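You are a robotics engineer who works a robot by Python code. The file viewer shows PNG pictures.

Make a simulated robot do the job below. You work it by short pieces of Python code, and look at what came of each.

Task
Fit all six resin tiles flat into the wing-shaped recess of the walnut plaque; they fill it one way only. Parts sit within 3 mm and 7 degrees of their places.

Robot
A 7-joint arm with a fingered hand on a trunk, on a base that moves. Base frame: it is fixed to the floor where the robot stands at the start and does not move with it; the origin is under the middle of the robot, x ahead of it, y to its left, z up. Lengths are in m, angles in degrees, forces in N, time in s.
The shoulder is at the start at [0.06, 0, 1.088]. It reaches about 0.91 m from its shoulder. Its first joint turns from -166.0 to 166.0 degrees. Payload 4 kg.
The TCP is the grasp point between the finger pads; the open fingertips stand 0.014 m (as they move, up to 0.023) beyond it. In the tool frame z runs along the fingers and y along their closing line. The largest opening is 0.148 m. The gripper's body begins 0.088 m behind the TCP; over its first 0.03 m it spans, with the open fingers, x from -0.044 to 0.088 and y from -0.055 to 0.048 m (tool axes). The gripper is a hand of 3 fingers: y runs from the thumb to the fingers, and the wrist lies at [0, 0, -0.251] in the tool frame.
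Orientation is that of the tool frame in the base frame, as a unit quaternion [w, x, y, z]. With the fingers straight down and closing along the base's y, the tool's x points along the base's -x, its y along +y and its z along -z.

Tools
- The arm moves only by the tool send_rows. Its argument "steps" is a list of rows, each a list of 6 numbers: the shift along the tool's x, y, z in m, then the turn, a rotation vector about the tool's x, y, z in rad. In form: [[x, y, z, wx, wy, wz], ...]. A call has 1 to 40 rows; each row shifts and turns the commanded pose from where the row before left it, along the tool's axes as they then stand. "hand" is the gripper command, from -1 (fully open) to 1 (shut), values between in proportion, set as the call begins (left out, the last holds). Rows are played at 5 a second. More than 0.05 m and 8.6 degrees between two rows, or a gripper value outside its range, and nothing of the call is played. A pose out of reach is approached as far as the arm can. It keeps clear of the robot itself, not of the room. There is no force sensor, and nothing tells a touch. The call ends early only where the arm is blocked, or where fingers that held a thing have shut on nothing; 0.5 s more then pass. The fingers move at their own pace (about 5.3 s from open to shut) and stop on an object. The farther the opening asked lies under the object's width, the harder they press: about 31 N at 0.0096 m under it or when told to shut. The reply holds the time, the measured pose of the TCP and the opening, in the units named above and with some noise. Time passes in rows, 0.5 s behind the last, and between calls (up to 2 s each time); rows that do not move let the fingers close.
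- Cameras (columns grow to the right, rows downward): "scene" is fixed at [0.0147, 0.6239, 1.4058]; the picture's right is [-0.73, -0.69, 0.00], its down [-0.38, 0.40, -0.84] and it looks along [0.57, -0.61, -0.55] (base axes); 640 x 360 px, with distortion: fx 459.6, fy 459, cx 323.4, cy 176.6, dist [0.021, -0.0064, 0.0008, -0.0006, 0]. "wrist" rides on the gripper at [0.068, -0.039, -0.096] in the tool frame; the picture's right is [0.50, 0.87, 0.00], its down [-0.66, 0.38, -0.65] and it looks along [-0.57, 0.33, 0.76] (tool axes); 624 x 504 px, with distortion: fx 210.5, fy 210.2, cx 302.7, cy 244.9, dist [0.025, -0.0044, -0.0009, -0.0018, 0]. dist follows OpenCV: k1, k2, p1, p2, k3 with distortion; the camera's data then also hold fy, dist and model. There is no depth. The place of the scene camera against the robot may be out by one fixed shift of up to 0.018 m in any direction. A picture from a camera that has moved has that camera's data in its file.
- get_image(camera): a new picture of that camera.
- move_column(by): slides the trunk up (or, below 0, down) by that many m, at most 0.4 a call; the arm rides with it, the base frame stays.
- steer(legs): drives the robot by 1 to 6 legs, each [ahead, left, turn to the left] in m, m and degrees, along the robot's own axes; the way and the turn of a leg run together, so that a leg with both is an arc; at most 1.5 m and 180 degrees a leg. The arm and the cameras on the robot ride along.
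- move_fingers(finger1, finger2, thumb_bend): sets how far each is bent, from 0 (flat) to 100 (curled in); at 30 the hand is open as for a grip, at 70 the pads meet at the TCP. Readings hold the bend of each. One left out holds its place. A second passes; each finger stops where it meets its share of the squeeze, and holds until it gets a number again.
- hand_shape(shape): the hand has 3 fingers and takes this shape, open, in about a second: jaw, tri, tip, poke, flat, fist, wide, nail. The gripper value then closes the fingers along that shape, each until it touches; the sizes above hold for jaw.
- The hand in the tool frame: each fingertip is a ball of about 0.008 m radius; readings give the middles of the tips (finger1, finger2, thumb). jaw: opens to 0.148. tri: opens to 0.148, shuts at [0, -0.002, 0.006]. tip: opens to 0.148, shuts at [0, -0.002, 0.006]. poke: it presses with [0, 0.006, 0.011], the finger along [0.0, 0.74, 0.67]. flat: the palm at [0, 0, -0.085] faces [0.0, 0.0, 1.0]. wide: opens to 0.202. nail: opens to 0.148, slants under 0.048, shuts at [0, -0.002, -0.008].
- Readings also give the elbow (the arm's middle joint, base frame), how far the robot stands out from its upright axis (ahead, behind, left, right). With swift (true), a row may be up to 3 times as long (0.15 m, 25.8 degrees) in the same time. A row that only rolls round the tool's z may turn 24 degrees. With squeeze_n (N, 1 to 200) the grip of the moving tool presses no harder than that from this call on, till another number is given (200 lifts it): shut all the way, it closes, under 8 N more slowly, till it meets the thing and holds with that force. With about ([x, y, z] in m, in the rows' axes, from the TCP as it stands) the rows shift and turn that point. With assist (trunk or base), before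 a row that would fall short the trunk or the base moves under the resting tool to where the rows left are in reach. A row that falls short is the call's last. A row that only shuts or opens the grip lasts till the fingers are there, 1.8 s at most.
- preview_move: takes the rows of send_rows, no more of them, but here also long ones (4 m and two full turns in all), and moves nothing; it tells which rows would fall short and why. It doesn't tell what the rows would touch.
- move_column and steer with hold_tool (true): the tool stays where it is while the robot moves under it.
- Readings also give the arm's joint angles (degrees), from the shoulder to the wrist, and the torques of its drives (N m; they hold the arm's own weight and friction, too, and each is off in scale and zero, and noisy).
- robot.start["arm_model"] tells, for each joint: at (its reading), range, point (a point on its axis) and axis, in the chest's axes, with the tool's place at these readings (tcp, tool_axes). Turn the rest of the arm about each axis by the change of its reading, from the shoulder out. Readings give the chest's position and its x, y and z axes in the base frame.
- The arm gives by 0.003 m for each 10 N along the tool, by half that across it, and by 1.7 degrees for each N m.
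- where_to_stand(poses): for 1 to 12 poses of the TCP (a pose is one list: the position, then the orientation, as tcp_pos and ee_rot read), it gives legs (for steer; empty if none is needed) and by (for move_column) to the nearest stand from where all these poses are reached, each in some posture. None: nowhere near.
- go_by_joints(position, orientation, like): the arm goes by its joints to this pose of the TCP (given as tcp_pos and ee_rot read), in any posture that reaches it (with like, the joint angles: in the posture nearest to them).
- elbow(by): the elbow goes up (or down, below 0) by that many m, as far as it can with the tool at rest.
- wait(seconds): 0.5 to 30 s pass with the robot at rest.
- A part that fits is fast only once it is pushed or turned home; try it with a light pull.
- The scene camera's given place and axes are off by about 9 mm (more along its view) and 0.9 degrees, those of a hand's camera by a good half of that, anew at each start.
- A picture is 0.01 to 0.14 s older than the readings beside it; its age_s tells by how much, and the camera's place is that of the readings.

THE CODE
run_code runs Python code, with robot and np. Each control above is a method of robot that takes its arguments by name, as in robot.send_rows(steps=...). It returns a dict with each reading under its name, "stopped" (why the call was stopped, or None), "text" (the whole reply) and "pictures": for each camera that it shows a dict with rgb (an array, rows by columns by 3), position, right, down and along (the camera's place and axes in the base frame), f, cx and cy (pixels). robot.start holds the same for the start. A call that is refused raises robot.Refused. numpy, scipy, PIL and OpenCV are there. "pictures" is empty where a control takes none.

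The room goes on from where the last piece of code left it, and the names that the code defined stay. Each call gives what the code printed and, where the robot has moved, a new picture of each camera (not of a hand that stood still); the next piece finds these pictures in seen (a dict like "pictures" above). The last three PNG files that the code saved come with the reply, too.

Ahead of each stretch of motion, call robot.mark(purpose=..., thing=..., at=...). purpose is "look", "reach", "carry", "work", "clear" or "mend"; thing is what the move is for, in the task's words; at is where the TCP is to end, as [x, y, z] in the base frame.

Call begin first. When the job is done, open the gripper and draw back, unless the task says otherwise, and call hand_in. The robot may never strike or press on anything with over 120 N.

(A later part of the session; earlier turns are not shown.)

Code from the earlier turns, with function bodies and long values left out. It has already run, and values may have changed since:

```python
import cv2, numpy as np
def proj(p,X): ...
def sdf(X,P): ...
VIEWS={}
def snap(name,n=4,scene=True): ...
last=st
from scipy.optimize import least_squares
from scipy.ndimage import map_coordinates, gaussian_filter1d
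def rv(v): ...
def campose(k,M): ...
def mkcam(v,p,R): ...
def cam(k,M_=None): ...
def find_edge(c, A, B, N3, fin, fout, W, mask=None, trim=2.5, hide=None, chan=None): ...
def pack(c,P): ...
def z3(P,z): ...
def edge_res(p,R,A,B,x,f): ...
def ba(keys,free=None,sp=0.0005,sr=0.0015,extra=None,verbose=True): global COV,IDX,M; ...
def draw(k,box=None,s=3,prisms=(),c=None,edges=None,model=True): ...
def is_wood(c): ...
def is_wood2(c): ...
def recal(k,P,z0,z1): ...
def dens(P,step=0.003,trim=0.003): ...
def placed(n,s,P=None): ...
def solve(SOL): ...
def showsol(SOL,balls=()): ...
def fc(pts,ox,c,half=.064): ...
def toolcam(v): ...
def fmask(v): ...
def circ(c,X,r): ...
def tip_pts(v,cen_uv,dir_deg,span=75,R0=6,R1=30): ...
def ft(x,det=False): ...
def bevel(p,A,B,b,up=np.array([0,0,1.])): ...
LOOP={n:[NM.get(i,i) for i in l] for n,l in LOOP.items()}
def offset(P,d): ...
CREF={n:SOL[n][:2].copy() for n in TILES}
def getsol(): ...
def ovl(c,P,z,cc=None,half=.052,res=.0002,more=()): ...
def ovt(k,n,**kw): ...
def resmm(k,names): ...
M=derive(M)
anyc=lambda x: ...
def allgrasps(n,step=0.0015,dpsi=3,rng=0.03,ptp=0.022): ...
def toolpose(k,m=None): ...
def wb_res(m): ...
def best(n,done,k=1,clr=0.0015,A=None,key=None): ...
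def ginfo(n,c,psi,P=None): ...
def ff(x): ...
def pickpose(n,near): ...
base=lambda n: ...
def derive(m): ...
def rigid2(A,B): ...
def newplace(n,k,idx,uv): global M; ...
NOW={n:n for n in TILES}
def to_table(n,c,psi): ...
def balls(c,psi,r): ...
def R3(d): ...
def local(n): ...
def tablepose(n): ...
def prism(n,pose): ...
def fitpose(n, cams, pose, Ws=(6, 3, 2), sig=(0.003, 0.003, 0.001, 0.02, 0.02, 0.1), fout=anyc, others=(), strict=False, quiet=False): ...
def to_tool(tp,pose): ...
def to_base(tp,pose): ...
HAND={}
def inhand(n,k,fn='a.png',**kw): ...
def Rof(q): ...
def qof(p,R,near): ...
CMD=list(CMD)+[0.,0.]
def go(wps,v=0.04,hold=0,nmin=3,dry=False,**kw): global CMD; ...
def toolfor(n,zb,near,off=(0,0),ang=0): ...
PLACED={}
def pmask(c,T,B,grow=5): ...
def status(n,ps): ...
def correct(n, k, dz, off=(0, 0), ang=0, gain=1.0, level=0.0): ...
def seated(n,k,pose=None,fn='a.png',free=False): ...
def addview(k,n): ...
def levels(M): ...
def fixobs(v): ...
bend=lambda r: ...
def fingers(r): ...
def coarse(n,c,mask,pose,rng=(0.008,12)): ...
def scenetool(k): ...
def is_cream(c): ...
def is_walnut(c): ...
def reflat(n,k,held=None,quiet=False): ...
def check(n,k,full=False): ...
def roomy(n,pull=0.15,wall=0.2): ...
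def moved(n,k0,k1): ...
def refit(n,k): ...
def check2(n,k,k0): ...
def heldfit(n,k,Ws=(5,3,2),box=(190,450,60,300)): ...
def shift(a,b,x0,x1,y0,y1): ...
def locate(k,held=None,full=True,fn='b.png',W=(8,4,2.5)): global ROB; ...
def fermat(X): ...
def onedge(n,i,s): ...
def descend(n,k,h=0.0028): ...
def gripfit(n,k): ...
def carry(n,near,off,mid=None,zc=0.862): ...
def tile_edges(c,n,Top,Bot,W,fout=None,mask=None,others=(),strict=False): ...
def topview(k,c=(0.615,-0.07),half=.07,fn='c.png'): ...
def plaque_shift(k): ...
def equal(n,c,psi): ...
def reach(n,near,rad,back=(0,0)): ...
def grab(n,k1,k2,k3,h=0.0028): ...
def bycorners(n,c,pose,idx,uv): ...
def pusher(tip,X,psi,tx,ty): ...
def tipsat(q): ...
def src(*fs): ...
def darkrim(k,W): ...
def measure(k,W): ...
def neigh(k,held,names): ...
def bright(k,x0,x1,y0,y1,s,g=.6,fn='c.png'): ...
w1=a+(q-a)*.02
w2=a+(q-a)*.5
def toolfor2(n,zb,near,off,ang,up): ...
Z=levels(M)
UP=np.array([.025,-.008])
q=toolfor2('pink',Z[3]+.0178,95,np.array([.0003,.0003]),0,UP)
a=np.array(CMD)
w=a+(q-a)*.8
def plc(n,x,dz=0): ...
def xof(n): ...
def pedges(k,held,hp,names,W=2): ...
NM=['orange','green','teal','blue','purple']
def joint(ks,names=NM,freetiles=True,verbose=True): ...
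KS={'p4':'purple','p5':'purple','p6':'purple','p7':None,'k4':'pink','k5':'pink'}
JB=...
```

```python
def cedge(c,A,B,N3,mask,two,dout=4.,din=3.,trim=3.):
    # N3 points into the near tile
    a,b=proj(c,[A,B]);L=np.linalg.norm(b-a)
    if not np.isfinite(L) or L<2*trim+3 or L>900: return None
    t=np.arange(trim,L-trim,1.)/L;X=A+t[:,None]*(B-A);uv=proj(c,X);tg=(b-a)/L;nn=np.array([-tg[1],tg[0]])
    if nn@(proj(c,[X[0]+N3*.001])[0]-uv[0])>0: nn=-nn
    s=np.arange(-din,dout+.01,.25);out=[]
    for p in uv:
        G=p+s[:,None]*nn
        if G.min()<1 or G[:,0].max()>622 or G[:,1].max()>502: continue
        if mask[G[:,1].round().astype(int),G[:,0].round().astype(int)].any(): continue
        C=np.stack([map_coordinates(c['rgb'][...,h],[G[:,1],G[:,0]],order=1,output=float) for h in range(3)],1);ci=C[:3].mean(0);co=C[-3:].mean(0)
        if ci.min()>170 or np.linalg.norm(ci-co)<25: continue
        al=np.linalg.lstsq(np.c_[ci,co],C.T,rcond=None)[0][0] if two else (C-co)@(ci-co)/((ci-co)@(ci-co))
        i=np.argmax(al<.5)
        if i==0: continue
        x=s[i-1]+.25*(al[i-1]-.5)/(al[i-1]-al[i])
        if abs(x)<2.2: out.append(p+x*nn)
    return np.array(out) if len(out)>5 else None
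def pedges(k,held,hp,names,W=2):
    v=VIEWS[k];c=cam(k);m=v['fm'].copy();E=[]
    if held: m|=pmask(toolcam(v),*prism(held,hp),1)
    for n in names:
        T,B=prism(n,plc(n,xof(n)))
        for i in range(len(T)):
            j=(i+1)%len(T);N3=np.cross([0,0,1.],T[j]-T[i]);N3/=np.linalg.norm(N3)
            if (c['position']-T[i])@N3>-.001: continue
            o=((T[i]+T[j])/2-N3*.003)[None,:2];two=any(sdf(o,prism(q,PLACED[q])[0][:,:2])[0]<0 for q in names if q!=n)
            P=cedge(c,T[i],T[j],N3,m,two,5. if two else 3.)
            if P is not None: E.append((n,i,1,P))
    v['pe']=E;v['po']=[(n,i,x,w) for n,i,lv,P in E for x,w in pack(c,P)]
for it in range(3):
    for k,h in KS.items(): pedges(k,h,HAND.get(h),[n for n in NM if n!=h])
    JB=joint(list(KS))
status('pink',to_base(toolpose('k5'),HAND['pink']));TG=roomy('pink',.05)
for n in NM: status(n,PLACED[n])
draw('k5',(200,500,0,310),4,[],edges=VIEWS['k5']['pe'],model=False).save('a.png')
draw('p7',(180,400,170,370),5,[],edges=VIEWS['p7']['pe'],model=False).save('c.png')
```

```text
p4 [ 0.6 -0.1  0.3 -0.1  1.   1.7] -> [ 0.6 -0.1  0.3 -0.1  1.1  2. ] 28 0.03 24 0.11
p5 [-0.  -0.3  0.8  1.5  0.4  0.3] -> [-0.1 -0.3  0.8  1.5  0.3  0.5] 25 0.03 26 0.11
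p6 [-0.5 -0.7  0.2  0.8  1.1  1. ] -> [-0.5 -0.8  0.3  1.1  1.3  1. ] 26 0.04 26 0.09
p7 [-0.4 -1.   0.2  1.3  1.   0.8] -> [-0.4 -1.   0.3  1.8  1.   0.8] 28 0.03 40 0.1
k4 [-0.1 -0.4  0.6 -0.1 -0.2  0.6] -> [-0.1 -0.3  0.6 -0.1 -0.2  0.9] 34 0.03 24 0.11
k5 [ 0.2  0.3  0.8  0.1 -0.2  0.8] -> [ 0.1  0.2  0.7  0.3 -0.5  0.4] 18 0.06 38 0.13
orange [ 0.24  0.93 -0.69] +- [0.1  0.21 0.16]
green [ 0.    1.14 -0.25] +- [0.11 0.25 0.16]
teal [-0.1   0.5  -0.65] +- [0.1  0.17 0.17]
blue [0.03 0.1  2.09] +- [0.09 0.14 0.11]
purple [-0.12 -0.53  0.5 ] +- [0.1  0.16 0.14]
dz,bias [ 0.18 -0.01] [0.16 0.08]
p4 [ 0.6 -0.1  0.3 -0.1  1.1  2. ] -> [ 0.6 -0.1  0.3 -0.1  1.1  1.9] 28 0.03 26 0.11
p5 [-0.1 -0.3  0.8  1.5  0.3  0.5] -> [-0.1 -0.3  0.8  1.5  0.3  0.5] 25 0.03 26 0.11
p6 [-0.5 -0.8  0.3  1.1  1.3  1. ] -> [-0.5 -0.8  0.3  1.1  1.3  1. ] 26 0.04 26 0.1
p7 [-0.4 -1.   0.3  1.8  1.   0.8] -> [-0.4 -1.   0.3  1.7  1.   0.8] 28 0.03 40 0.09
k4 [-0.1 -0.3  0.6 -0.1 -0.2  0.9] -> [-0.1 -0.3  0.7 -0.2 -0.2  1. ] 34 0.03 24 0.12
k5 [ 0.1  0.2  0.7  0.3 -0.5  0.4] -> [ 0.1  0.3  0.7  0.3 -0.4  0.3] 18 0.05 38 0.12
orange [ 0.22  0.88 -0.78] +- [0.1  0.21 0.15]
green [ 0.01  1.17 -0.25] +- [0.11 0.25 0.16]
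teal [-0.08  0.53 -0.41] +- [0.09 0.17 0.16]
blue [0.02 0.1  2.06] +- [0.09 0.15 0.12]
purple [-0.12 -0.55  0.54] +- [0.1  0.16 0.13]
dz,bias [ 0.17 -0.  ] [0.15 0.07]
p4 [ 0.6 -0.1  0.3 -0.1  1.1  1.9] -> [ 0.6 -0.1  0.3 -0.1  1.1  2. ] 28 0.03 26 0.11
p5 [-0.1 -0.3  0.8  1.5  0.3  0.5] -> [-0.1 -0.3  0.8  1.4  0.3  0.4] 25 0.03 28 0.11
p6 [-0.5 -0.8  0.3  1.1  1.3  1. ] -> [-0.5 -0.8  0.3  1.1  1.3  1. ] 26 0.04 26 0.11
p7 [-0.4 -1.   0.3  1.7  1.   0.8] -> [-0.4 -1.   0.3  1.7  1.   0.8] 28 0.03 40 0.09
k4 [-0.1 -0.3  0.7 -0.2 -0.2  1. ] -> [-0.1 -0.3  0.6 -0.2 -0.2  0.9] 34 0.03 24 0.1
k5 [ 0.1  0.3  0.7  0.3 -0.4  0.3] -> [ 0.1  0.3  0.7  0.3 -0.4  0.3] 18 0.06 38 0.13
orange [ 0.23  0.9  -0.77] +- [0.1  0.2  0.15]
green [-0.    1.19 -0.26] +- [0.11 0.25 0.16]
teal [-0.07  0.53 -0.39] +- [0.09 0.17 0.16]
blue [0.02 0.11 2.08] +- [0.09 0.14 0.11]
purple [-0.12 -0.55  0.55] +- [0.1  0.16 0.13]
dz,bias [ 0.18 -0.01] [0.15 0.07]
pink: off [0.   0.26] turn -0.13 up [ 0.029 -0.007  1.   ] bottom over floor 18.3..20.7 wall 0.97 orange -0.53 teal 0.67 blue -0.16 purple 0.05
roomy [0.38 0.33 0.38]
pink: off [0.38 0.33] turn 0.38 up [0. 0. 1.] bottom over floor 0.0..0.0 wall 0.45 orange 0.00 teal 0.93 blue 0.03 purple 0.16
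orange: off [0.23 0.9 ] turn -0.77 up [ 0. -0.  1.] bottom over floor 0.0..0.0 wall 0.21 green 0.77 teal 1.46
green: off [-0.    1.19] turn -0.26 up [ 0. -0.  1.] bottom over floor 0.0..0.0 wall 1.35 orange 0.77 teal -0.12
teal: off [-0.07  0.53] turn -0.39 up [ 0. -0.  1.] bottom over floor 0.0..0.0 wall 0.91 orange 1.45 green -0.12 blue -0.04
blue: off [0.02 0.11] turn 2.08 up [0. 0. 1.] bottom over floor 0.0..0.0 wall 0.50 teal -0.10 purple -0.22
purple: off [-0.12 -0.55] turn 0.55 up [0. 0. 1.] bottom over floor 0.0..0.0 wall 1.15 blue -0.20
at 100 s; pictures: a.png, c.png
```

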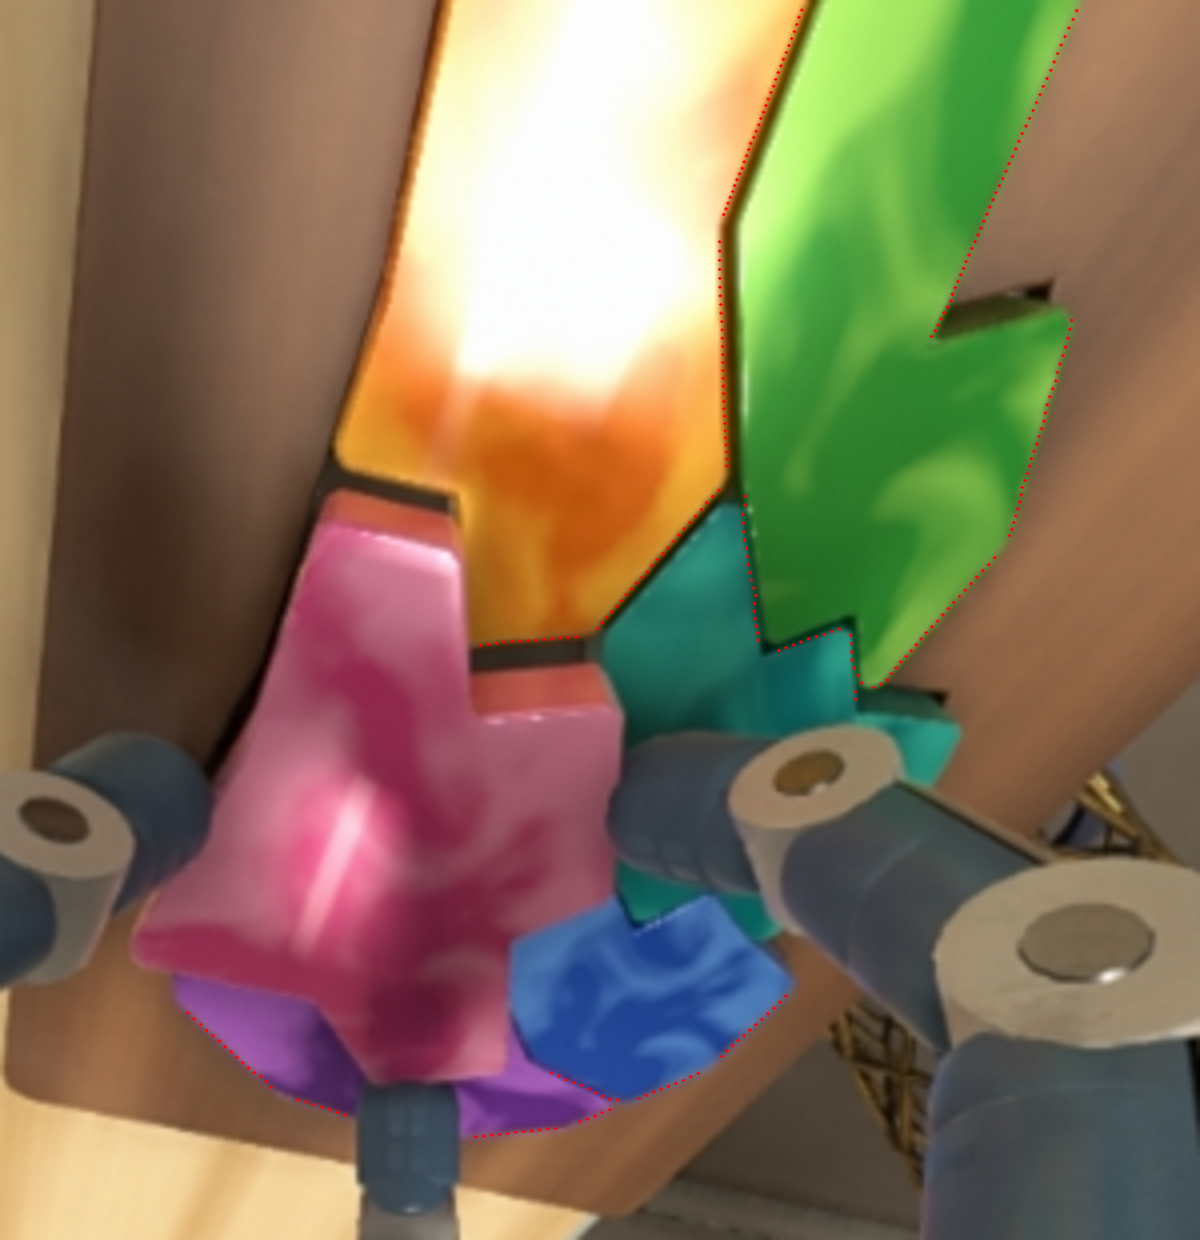

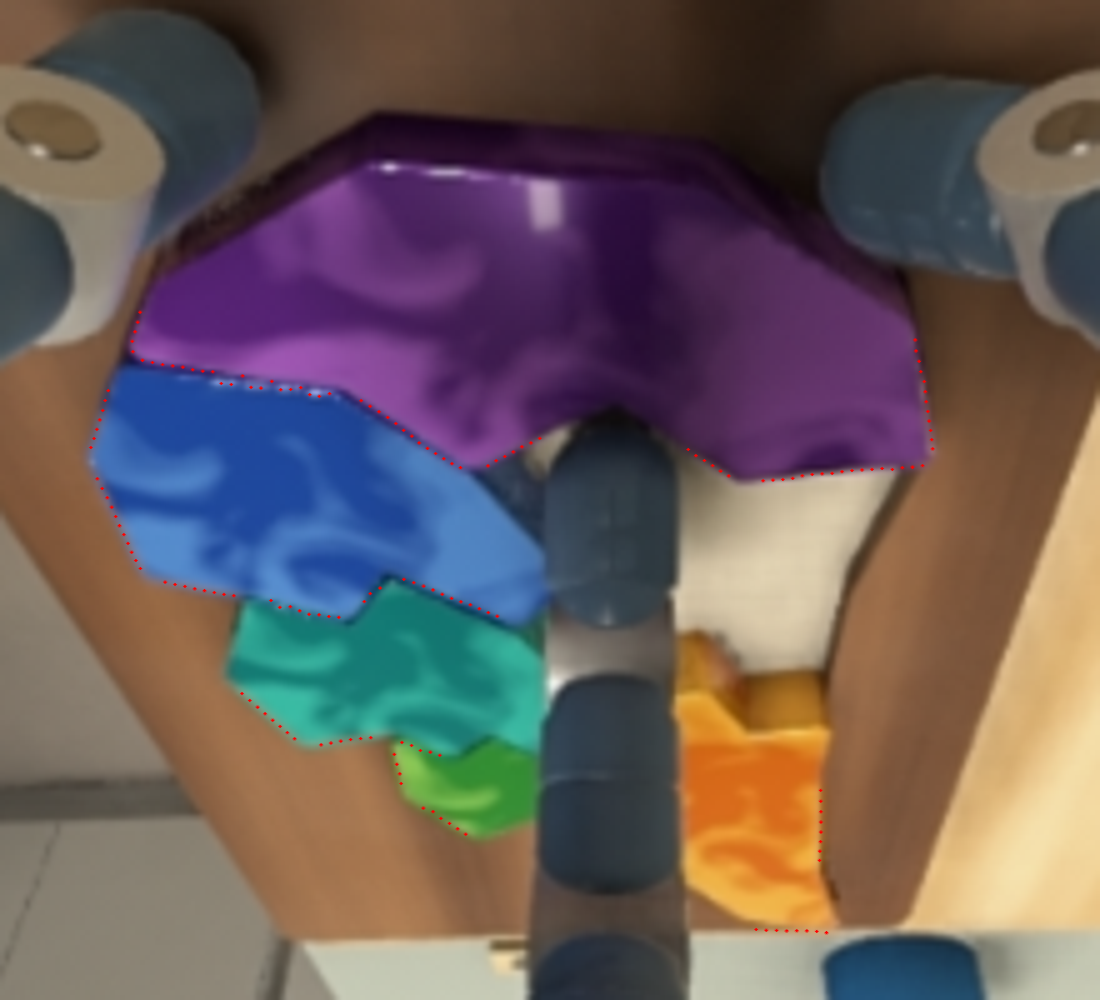

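```python
def top(): return levels(M)[3]+M['z'][1]
def aim(k,h,off,ang,up,n='pink'):
    q1=qof(*toolpose(k),CMD[3]);q2=toolfor2(n,top()+h*1e-3,CMD[3],np.array(off)*1e-3,ang,np.array(up));return np.array(VIEWS[k]['cmd'])+q2-q1
def look(k,k0='k5',names=('green','teal','blue','purple')):
    snap(k);locate(k,'pink',False,fn=None);moved('pink',k0,k)
    for it in range(2): pedges(k,'pink',HAND['pink'],NM);joint([k],list(names),False)
    tp=toolpose(k);ps=to_base(tp,HAND['pink']);status('pink',ps)
    print('corners over tops',((prism('pink',ps)[1][:,2]-top())*1e3).round(1))
    print('ball bottoms over tops',((tp[0]+np.array(last['fingertips'])@tp[1].T)[:,2]*1e3-8-top()*1e3).round(1))
    fitpose('pink',[(toolcam(VIEWS[k]),VIEWS[k]['fm'])],HAND['pink'],Ws=(3,2),sig=(1e-3,1e-3,1e-3,.02,.02,.03))
    bright(k,220,450,90,300,5,.7,'a.png')
q=aim('k5',0.9,(.5,1.4),.3,(.05,-.05));w=q.copy();w[2]=q[2]+.0035;print(q-CMD)
go([w,q],v=.002,nmin=4)
look('k6')
```

```text
[ 0.00082532  0.00033351 -0.00506503  0.4456864   2.42302369  1.190836  ]
rows 4 cmd [0.6336, -0.0306, 0.8361, 94.6059, 3.3925, 3.3158]
t 100.9 stop None tcp [0.6333, -0.0298, 0.8354] psi 94.44 z [-0.0576  0.0613 -0.9965] w 0.051 bend [54.0, 53.0, 54.0] 
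 tips [[0.0331, 0.019, 0.0066], [-0.0349, 0.0198, 0.0061], [0.0, -0.0377, 0.006]] 
 q [39.5, 46.1, 40.9, 106.9, -36.7, 45.3, -163.5] tau [-0.31, -14.62, 4.16, -3.07, 0.04, -0.04, -0.03] chest [0.1408, 0.0203, 1.088]
bias [-0.11  0.1  -0.05 -0.19 -0.07 -0.04 -0.03 -0.05]
k6 18 med 0.018 rms 0.03 [ 0.2  0.3  0.  -0.5 -0.1  0.1]
tool [ 0.6347 -0.0298  0.8366 94.5546  3.421   3.2575] -cmd [ 1.12  0.78  0.47 -0.05  0.03 -0.06]
moved in hand px,px,deg [ 0.02  0.06 -0.17  0.92]
k6 [ 0.2  0.3  0.  -0.5 -0.1  0.1] -> [ 0.   0.6  0.2 -0.2 -0.4  1.7] 18 0.05 36 0.15
k6 [ 0.   0.6  0.2 -0.2 -0.4  1.7] -> [-0.   0.6  0.2 -0.2 -0.5  1.9] 18 0.06 34 0.16
pink: off [1.45 1.95] turn 0.55 up [ 0.045 -0.053  0.998] bottom over floor 10.3..16.4 wall -0.92 orange 0.66 teal 2.79 blue 1.28 purple -1.69
corners over tops [ 3.3  3.3  1.9  1.2  0.9 -1.  -2.7 -2.4 -1.2 -1.2  0.8  1.3]
ball bottoms over tops [2.6 7.5 2.4]
pink change mm/deg [ 0.35 -1.01  0.77  0.51  0.37 -0.1 ] +- [0.1  0.1  0.18 0.29 0.28 0.11] n 21 med 0.22 max 1.13
at 101 s; pictures: scene, wrist, a.png
```

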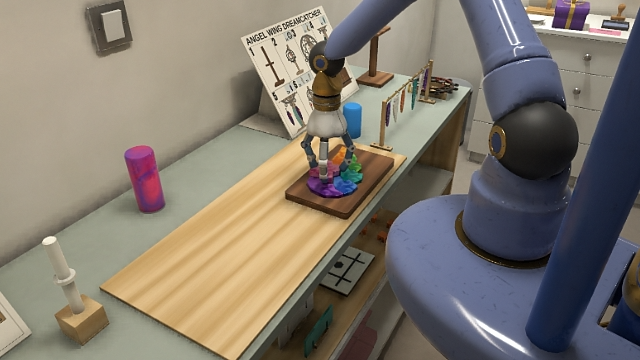

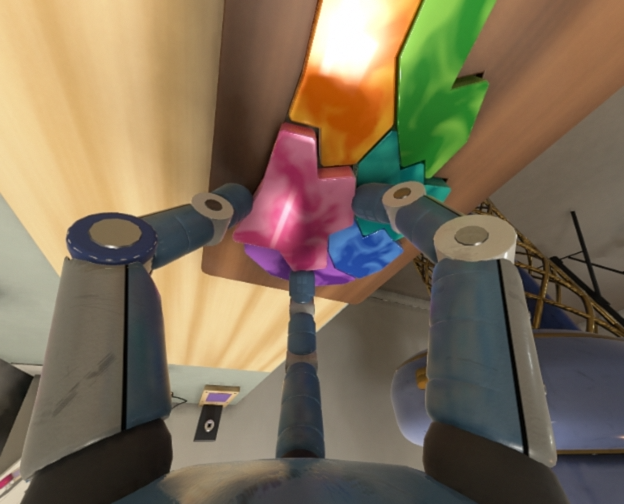

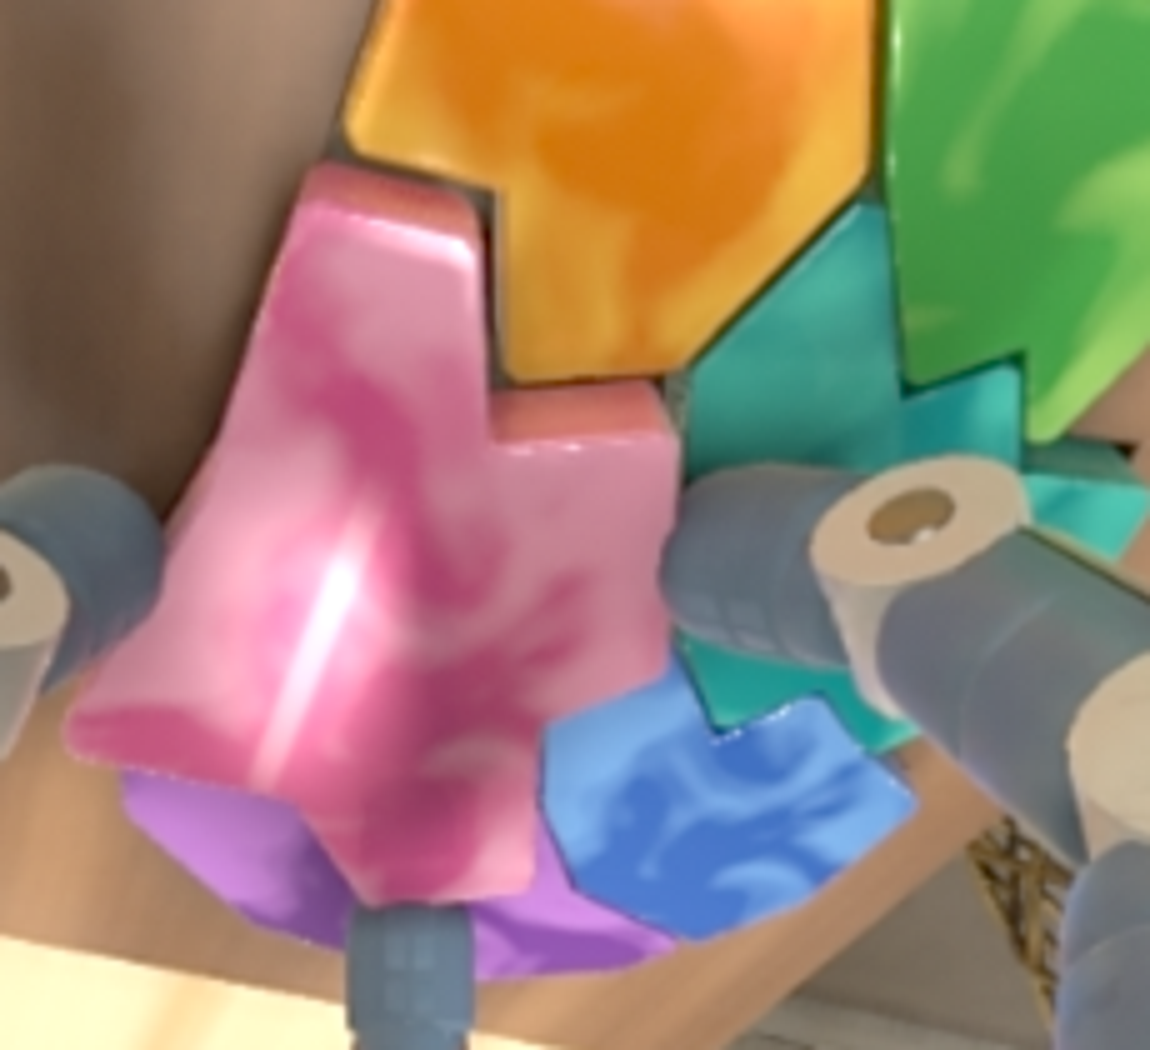

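```python
robot.mark(purpose='work',thing='pink resin tile',at=[0.633,-0.031,0.833])
q=aim('k6',0.6,(.3,-.7),.3,(.045,-.053));print(q-CMD)
go([q],v=.002,nmin=3)
look('k7',names=('blue','purple','teal'))
def retile(k,names,held='pink',sig=(.6,.6,.8)):
    for it in range(3):
        pedges(k,held,HAND.get(held),[n for n in PLACED if n!=held]);v=VIEWS[k];p,R=campose(k,M)
        for n in names:
            o=[e for e in v['po'] if e[0]==n];x0=xof(n)
            if not o: continue
            def f(y):
                T=prism(n,plc(n,x0+y,JB[0]*1e-3))[0];A=np.array([T[e[1]] for e in o]);B=np.array([T[(e[1]+1)%len(T)] for e in o]);A,B=bevel(p,A,B,np.full(len(A),M['bev'][1]))
                r=(edge_res(p,R,A,B,np.array([e[2] for e in o]),v['f'])-M['bias'][0]-JB[1])*np.array([e[3] for e in o])/.2
                return np.r_[np.sign(r)*np.sqrt(4*np.log1p(r*r/4)),y/sig]
            PLACED[n]=plc(n,x0+least_squares(f,np.full(3,1e-3)).x)
    for n in names: status(n,PLACED[n])
retile('k7',['orange','green']);status('pink',to_base(toolpose('k7'),HAND['pink']))
```

```text
[-0.0011337  -0.00262482  0.00025704 -0.17953679 -0.01600441 -0.00994663]
rows 3 cmd [0.6325, -0.0332, 0.8364, 94.4264, 3.3765, 3.3058]
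t 101.7 stop None tcp [0.6323, -0.0326, 0.8359] psi 94.61 z [-0.0548  0.0614 -0.9966] w 0.051 bend [54.0, 53.0, 54.0] 
 tips [[0.0331, 0.019, 0.0066], [-0.0349, 0.0198, 0.0061], [0.0, -0.0377, 0.006]] 
 q [40.0, 45.9, 40.9, 107.2, -36.7, 45.2, -163.9] tau [-0.13, -14.1, 4.26, -3.56, 0.08, 0.1, -0.06] chest [0.1408, 0.0203, 1.088]
bias [-0.11  0.1  -0.05 -0.19 -0.07 -0.04 -0.03 -0.05]
k7 18 med 0.011 rms 0.02 [-0.7 -0.  -0.8  0.1  0.4  0.3]
tool [ 0.6331 -0.0326  0.837  94.6683  3.3995  3.1991] -cmd [ 0.61  0.58  0.6   0.24  0.02 -0.11]
moved in hand px,px,deg [-0.03  0.07 -0.07  0.93]
k7 [-0.7 -0.  -0.8  0.1  0.4  0.3] -> [-0.8  0.2 -0.7  0.2  0.3  1. ] 18 0.05 24 0.1
k7 [-0.8  0.2 -0.7  0.2  0.3  1. ] -> [-0.8  0.3 -0.7  0.2  0.3  1.2] 18 0.06 24 0.1
pink: off [-0.08 -0.92] turn 0.61 up [ 0.044 -0.053  0.998] bottom over floor 10.7..16.7 wall 1.07 orange -1.08 teal -0.24 blue -1.10 purple 1.07
corners over tops [ 3.6  3.7  2.2  1.5  1.2 -0.7 -2.4 -2.1 -0.8 -0.8  1.2  1.6]
ball bottoms over tops [3.  7.8 2.8]
pink change mm/deg [ 0.04 -0.2   0.07  0.1   0.11  0.03] +- [0.07 0.09 0.14 0.26 0.25 0.09] n 21 med 0.12 max 0.68
orange: off [0.23 0.68] turn 0.34 up [0. 0. 1.] bottom over floor 0.0..0.0 wall 0.28 green 0.10 teal 0.88
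green: off [-0.58  1.97] turn 0.55 up [0. 0. 1.] bottom over floor 0.0..0.0 wall 0.53 orange 0.10 teal -0.53
pink: off [-0.08 -0.92] turn 0.61 up [ 0.044 -0.053  0.998] bottom over floor 10.7..16.7 wall 1.07 orange -0.51 teal -0.24 blue -1.10 purple 1.07
at 102 s; pictures: scene, wrist, a.png
```

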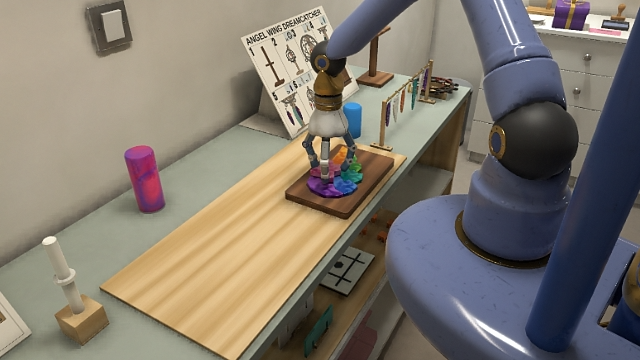

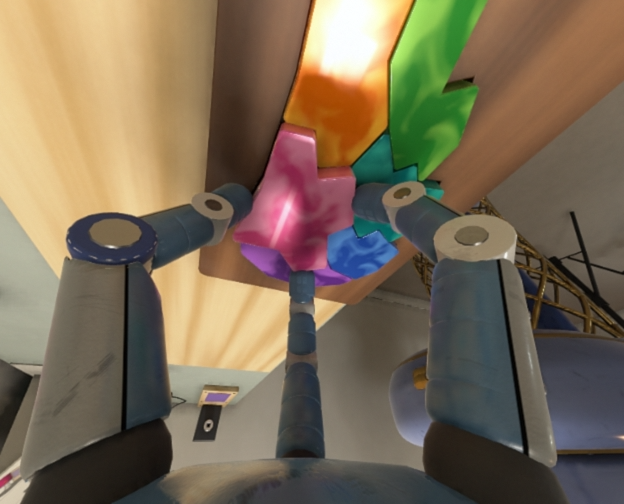

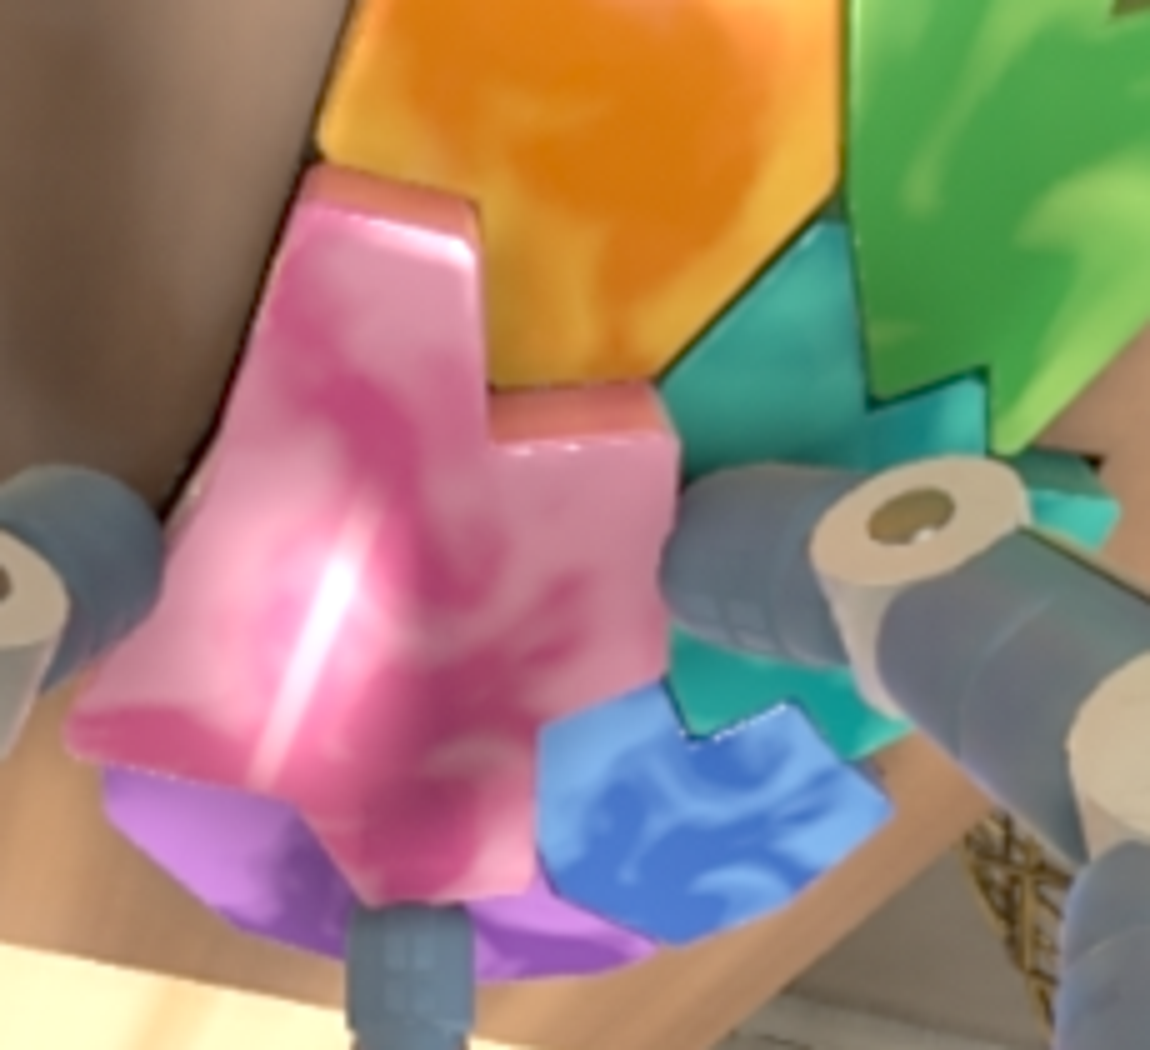

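```python
PLACED['green']=plc('green',np.array([0,1.19,-.26]))
q=aim('k7',-0.4,(.5,-.6),.4,(.058,-.005));print(q-CMD)
go([q],v=.002,nmin=4)
look('k8',names=('blue','purple','teal'))
retile('k8',['orange']);status('pink',to_base(toolpose('k8'),HAND['pink']));TG=roomy('pink',.05,-1)
```

```text
[ 0.00082796  0.00118406 -0.00125248 -0.16026738 -2.72895157  0.78301073]
rows 4 cmd [0.6333, -0.032, 0.8351, 94.2661, 0.6475, 4.0888]
t 102.8 stop None tcp [0.6334, -0.0311, 0.8348] psi 94.03 z [-0.0682  0.0089 -0.9976] w 0.051 bend [54.0, 53.0, 54.0] 
 tips [[0.0331, 0.019, 0.0066], [-0.0349, 0.0198, 0.0061], [0.0, -0.0377, 0.006]] 
 q [36.6, 45.6, 39.0, 106.6, -38.2, 46.3, -160.6] tau [-0.36, -15.22, 3.74, -3.58, -0.07, 0.11, 0.0] chest [0.1408, 0.0203, 1.088]
bias [-0.11  0.1  -0.05 -0.19 -0.07 -0.04 -0.03 -0.05]
k8 18 med 0.012 rms 0.02 [-0.1 -0.2  0.3 -0.7 -0.2 -0.2]
tool [ 0.6344 -0.0311  0.8353 94.0821  0.5509  3.9536] -cmd [ 1.09  0.95  0.21 -0.18 -0.1  -0.14]
moved in hand px,px,deg [-0.06 -0.05 -0.03  0.92]
k8 [-0.1 -0.2  0.3 -0.7 -0.2 -0.2] -> [-0.2  0.   0.4 -0.6 -0.7  1.6] 18 0.05 26 0.12
k8 [-0.2  0.   0.4 -0.6 -0.7  1.6] -> [-0.2  0.1  0.5 -0.6 -0.7  1.7] 18 0.06 26 0.11
pink: off [ 0.88 -0.39] turn 0.04 up [ 0.057 -0.003  0.998] bottom over floor 10.6..14.6 wall 0.29 orange -0.53 teal 0.92 blue 0.09 purple 0.26
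corners over tops [ 1.5  0.7 -0.5 -1.9 -2.  -2.1 -2.5 -1.7 -1.  -0.3  0.9  0.5]
ball bottoms over tops [3.3 4.8 0.6]
pink change mm/deg [ 0.17 -0.29  0.29  0.47 -0.24 -0.03] +- [0.07 0.08 0.15 0.28 0.23 0.09] n 21 med 0.12 max 0.7
orange: off [0.24 0.1 ] turn 0.31 up [0. 0. 1.] bottom over floor 0.0..0.0 wall 0.56 green -0.14 teal 0.94
pink: off [ 0.88 -0.39] turn 0.04 up [ 0.057 -0.003  0.998] bottom over floor 10.6..14.6 wall 0.29 orange -0.07 teal 0.92 blue 0.09 purple 0.26
roomy [0.58 0.04 0.24]
pink: off [0.58 0.04] turn 0.24 up [0. 0. 1.] bottom over floor 0.0..0.0 wall 0.40 orange 0.39 teal 0.91 blue 0.04 purple 0.21
at 103 s; pictures: scene, wrist, a.png
```

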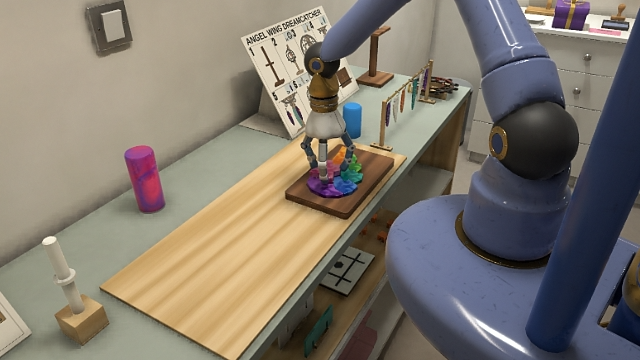

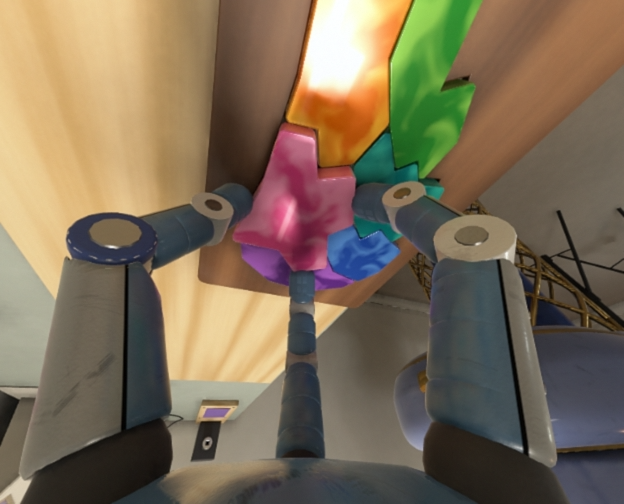

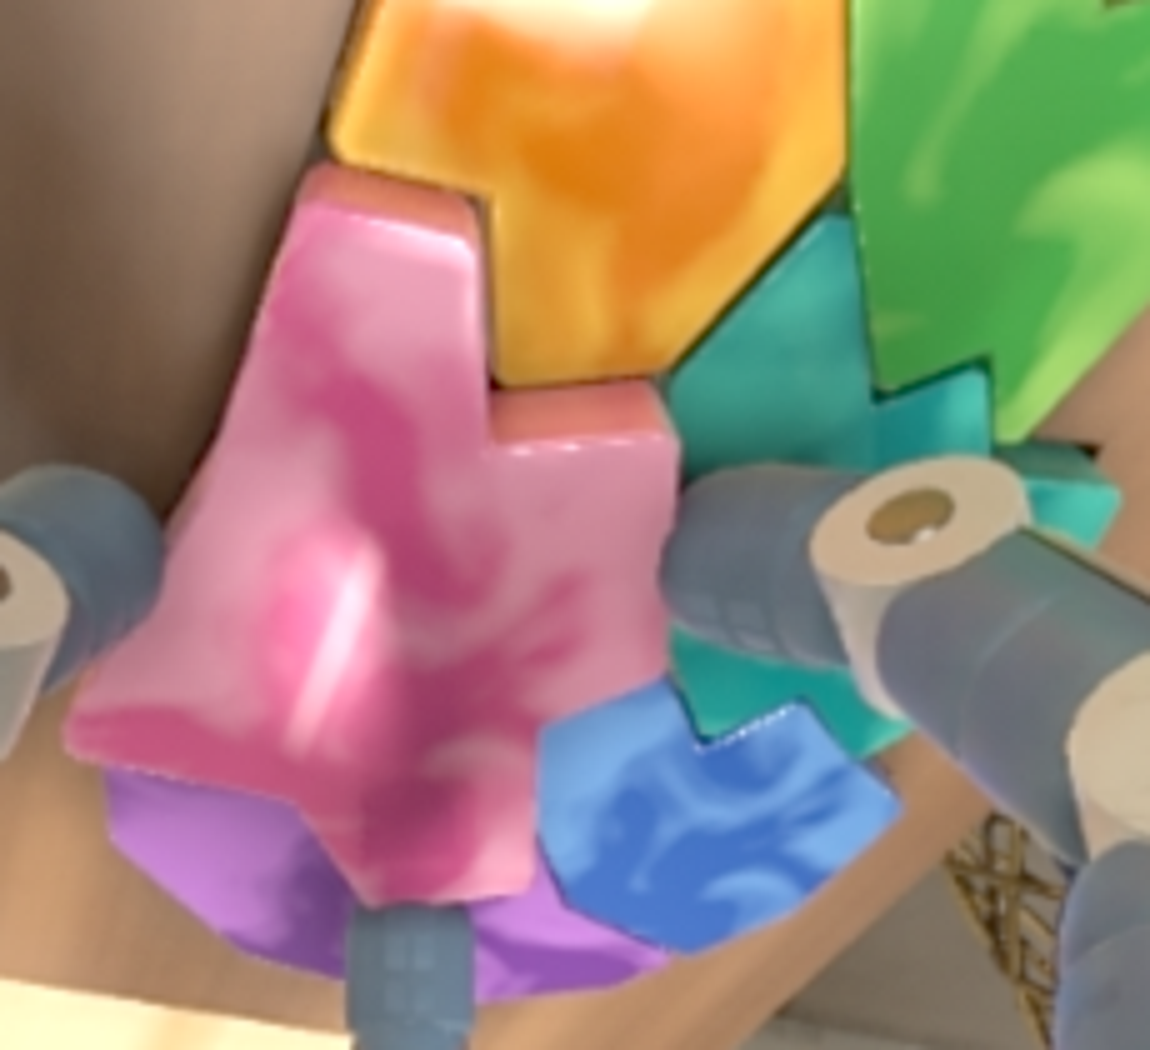

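```python
w=aim('k8',-0.7,(.9,.6),.2,(.057,-.003));q=aim('k8',-2.7,(.8,.5),.2,(.022,.003));print(w-CMD,q-CMD)
go([w,q],v=.001,nmin=5)
look('k9',names=('blue','green','teal'))
retile('k9',['orange','purple']);status('pink',to_base(toolpose('k9'),HAND['pink']));TG=roomy('pink',.05,.2)
```

```text
[-0.00000296  0.00096146  0.00002866  0.16931152  0.01058959 -0.00555353] [-0.00072081  0.00096656 -0.0022517   0.17410881 -0.33305229 -2.00587236]
rows 5 cmd [0.6326, -0.031, 0.8329, 94.4402, 0.3145, 2.083]
t 104.0 stop None tcp [0.6325, -0.0311, 0.833] psi 94.61 z [-0.0341  0.0043 -0.9994] w 0.051 bend [54.0, 53.0, 54.0] 
 tips [[0.0331, 0.019, 0.0066], [-0.0349, 0.0198, 0.0061], [0.0, -0.0377, 0.006]] 
 q [36.5, 44.4, 38.4, 109.0, -39.7, 43.1, -159.2] tau [0.05, -14.78, 3.94, -3.18, 0.02, -0.02, -0.01] chest [0.1408, 0.0203, 1.088]
bias [-0.11  0.1  -0.05 -0.19 -0.07 -0.04 -0.03 -0.05]
k9 18 med 0.03 rms 0.04 [-0.  -0.5  0.7  0.4 -0.8 -0.6]
tool [ 0.6329 -0.0297  0.8336 94.4624  0.0934  2.0589] -cmd [ 0.33  1.33  0.74  0.02 -0.22 -0.02]
moved in hand px,px,deg [-0.15 -0.04  0.04  0.94]
k9 [-0.  -0.5  0.7  0.4 -0.8 -0.6] -> [-0.1 -0.7  0.7  0.6 -1.1  0.6] 18 0.03 28 0.22
k9 [-0.1 -0.7  0.7  0.6 -1.1  0.6] -> [-0.1 -0.8  0.7  0.6 -1.1  0.6] 18 0.02 28 0.23
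pink: off [0.16 0.41] turn 0.36 up [0.024 0.005 1.   ] bottom over floor 10.0..11.6 wall 0.67 orange 0.89 teal 0.83 blue -0.08 purple 0.11
corners over tops [-1.5 -2.  -2.4 -3.  -3.1 -2.9 -2.9 -2.5 -2.3 -1.9 -1.6 -1.8]
ball bottoms over tops [ 1.1  2.  -0.1]
pink change mm/deg [ 0.53 -0.55  0.32  1.67 -0.34 -0.1 ] +- [0.1  0.11 0.19 0.32 0.25 0.09] n 21 med 0.16 max 1.26
orange: off [0.32 0.09] turn 0.21 up [0. 0. 1.] bottom over floor 0.0..0.0 wall 0.59 green -0.03 teal 1.09
purple: off [ 0.01 -0.64] turn 0.81 up [0. 0. 1.] bottom over floor 0.0..0.0 wall 0.91 blue -0.42
pink: off [0.16 0.41] turn 0.36 up [0.024 0.005 1.   ] bottom over floor 10.0..11.6 wall 0.67 orange 0.95 teal 0.83 blue -0.08 purple -0.13
roomy [ 0.44 -0.04 -0.09]
pink: off [ 0.44 -0.04] turn -0.09 up [ 0. -0.  1.] bottom over floor 0.0..0.0 wall 0.65 orange 0.54 teal 0.80 blue -0.02 purple 0.18
at 104 s; pictures: scene, wrist, a.png
```

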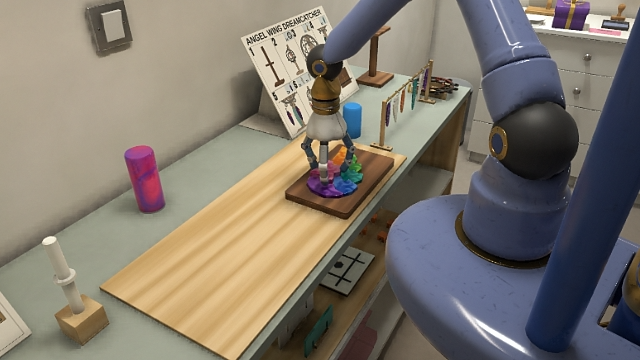

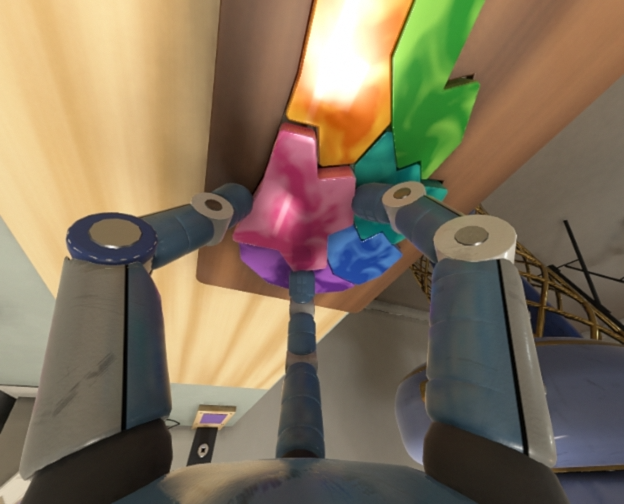

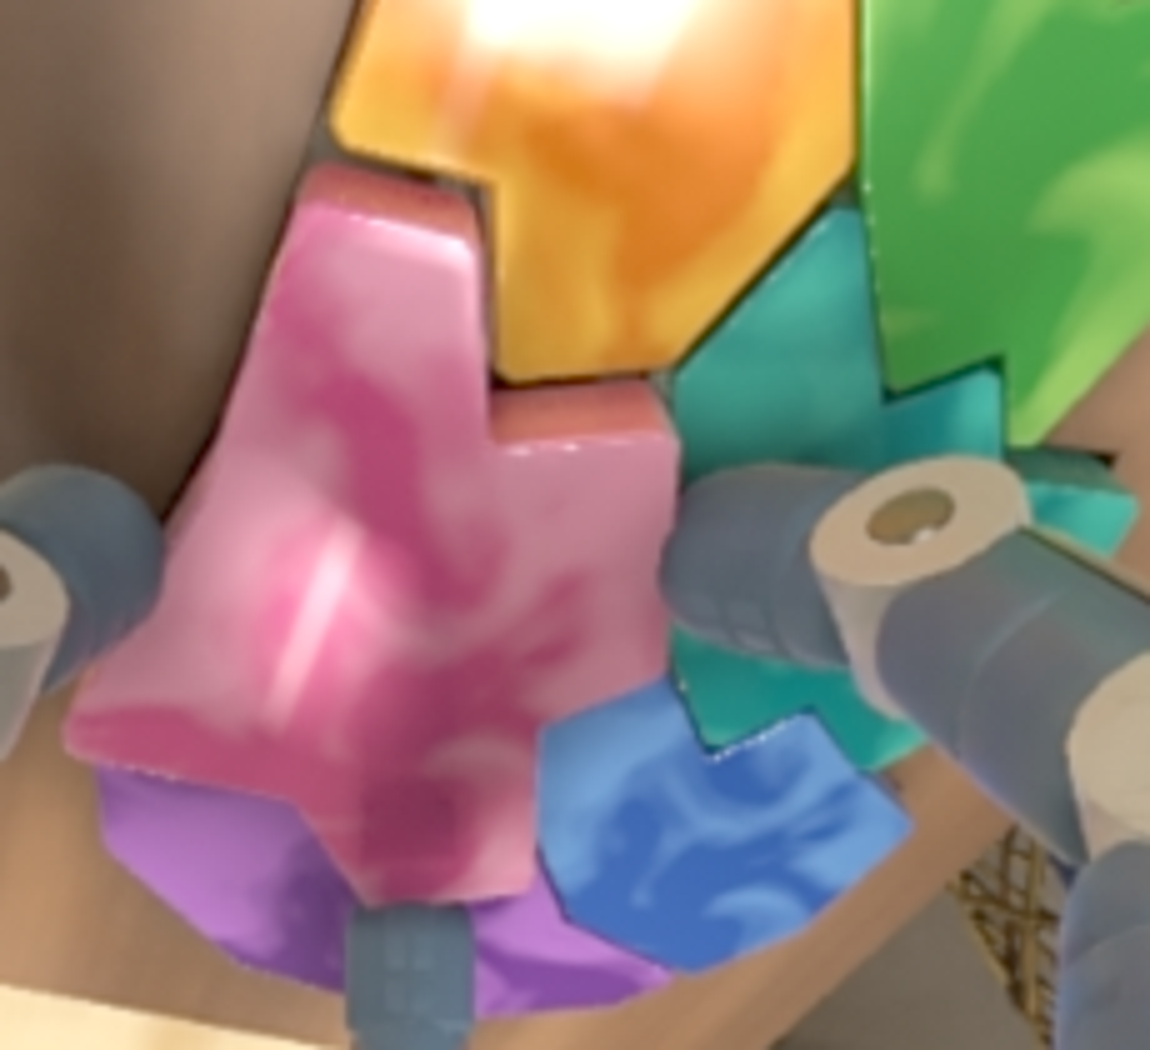

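```python
robot.mark(purpose='clear',thing='pink resin tile',at=[float(CMD[0]),float(CMD[1]),0.9])
fingers([0.047,0.0485,0.042])
snap('k10');PLACED['pink']=(np.r_[CREF['pink'],levels(M)[3]],np.eye(3));locate('k10',None,False);seated('pink','k10')
bright('k10',200,450,90,310,5,.7,'a.png')
topview('k10',(0.625,-0.04),.08)
```

```text
t 104.9 stop None tcp [0.6326, -0.0311, 0.8332] psi 94.45 z [-0.0341  0.0043 -0.9994] w 0.0638 bend [49.0, 48.0, 51.0] 
 tips [[0.0406, 0.0235, 0.0065], [-0.0416, 0.0238, 0.006], [-0.0007, -0.0439, 0.0056]] 
 q [36.6, 44.4, 38.5, 108.9, -39.6, 43.2, -159.2] tau [-0.29, -14.16, 3.8, -3.29, 0.0, 0.04, -0.03] chest [0.1408, 0.0203, 1.088]
bias [-0.11  0.1  -0.05 -0.19 -0.07 -0.04 -0.03 -0.05]
k10 18 med 0.033 rms 0.04 [-0.  -0.5  0.8  0.4 -1.  -0.7]
tool [ 0.633  -0.0297  0.8339 94.4311  0.119   2.0771] -cmd [ 0.4   1.38  0.98 -0.01 -0.2  -0.01]
pink change mm/deg [-0.9  -0.55  1.39 -0.36  0.37 -0.76] +- [0.91 0.61 2.33 2.65 2.11 0.94] n 5 med 0.03 max 0.09
pink: off [-0.9  -0.55] turn -0.76 up [0.007 0.006 1.   ] bottom over floor 1.0..1.7 wall 1.64 orange -0.94 teal -0.64 blue -1.19 purple -0.41
pink change mm/deg [ 0.39  0.55  0.    0.    0.   -1.11] +- [0.14 0.08 0.   0.   0.   0.24] n 6 med 0.14 max 0.18
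pink: off [-0.5  -0.01] turn -1.87 up [ 0. -0.  1.] bottom over floor 0.0..0.0 wall 0.69 orange -1.04 teal -0.37 blue -0.52 purple -0.74
at 105 s; pictures: scene, wrist, b.png, a.png, c.png
```

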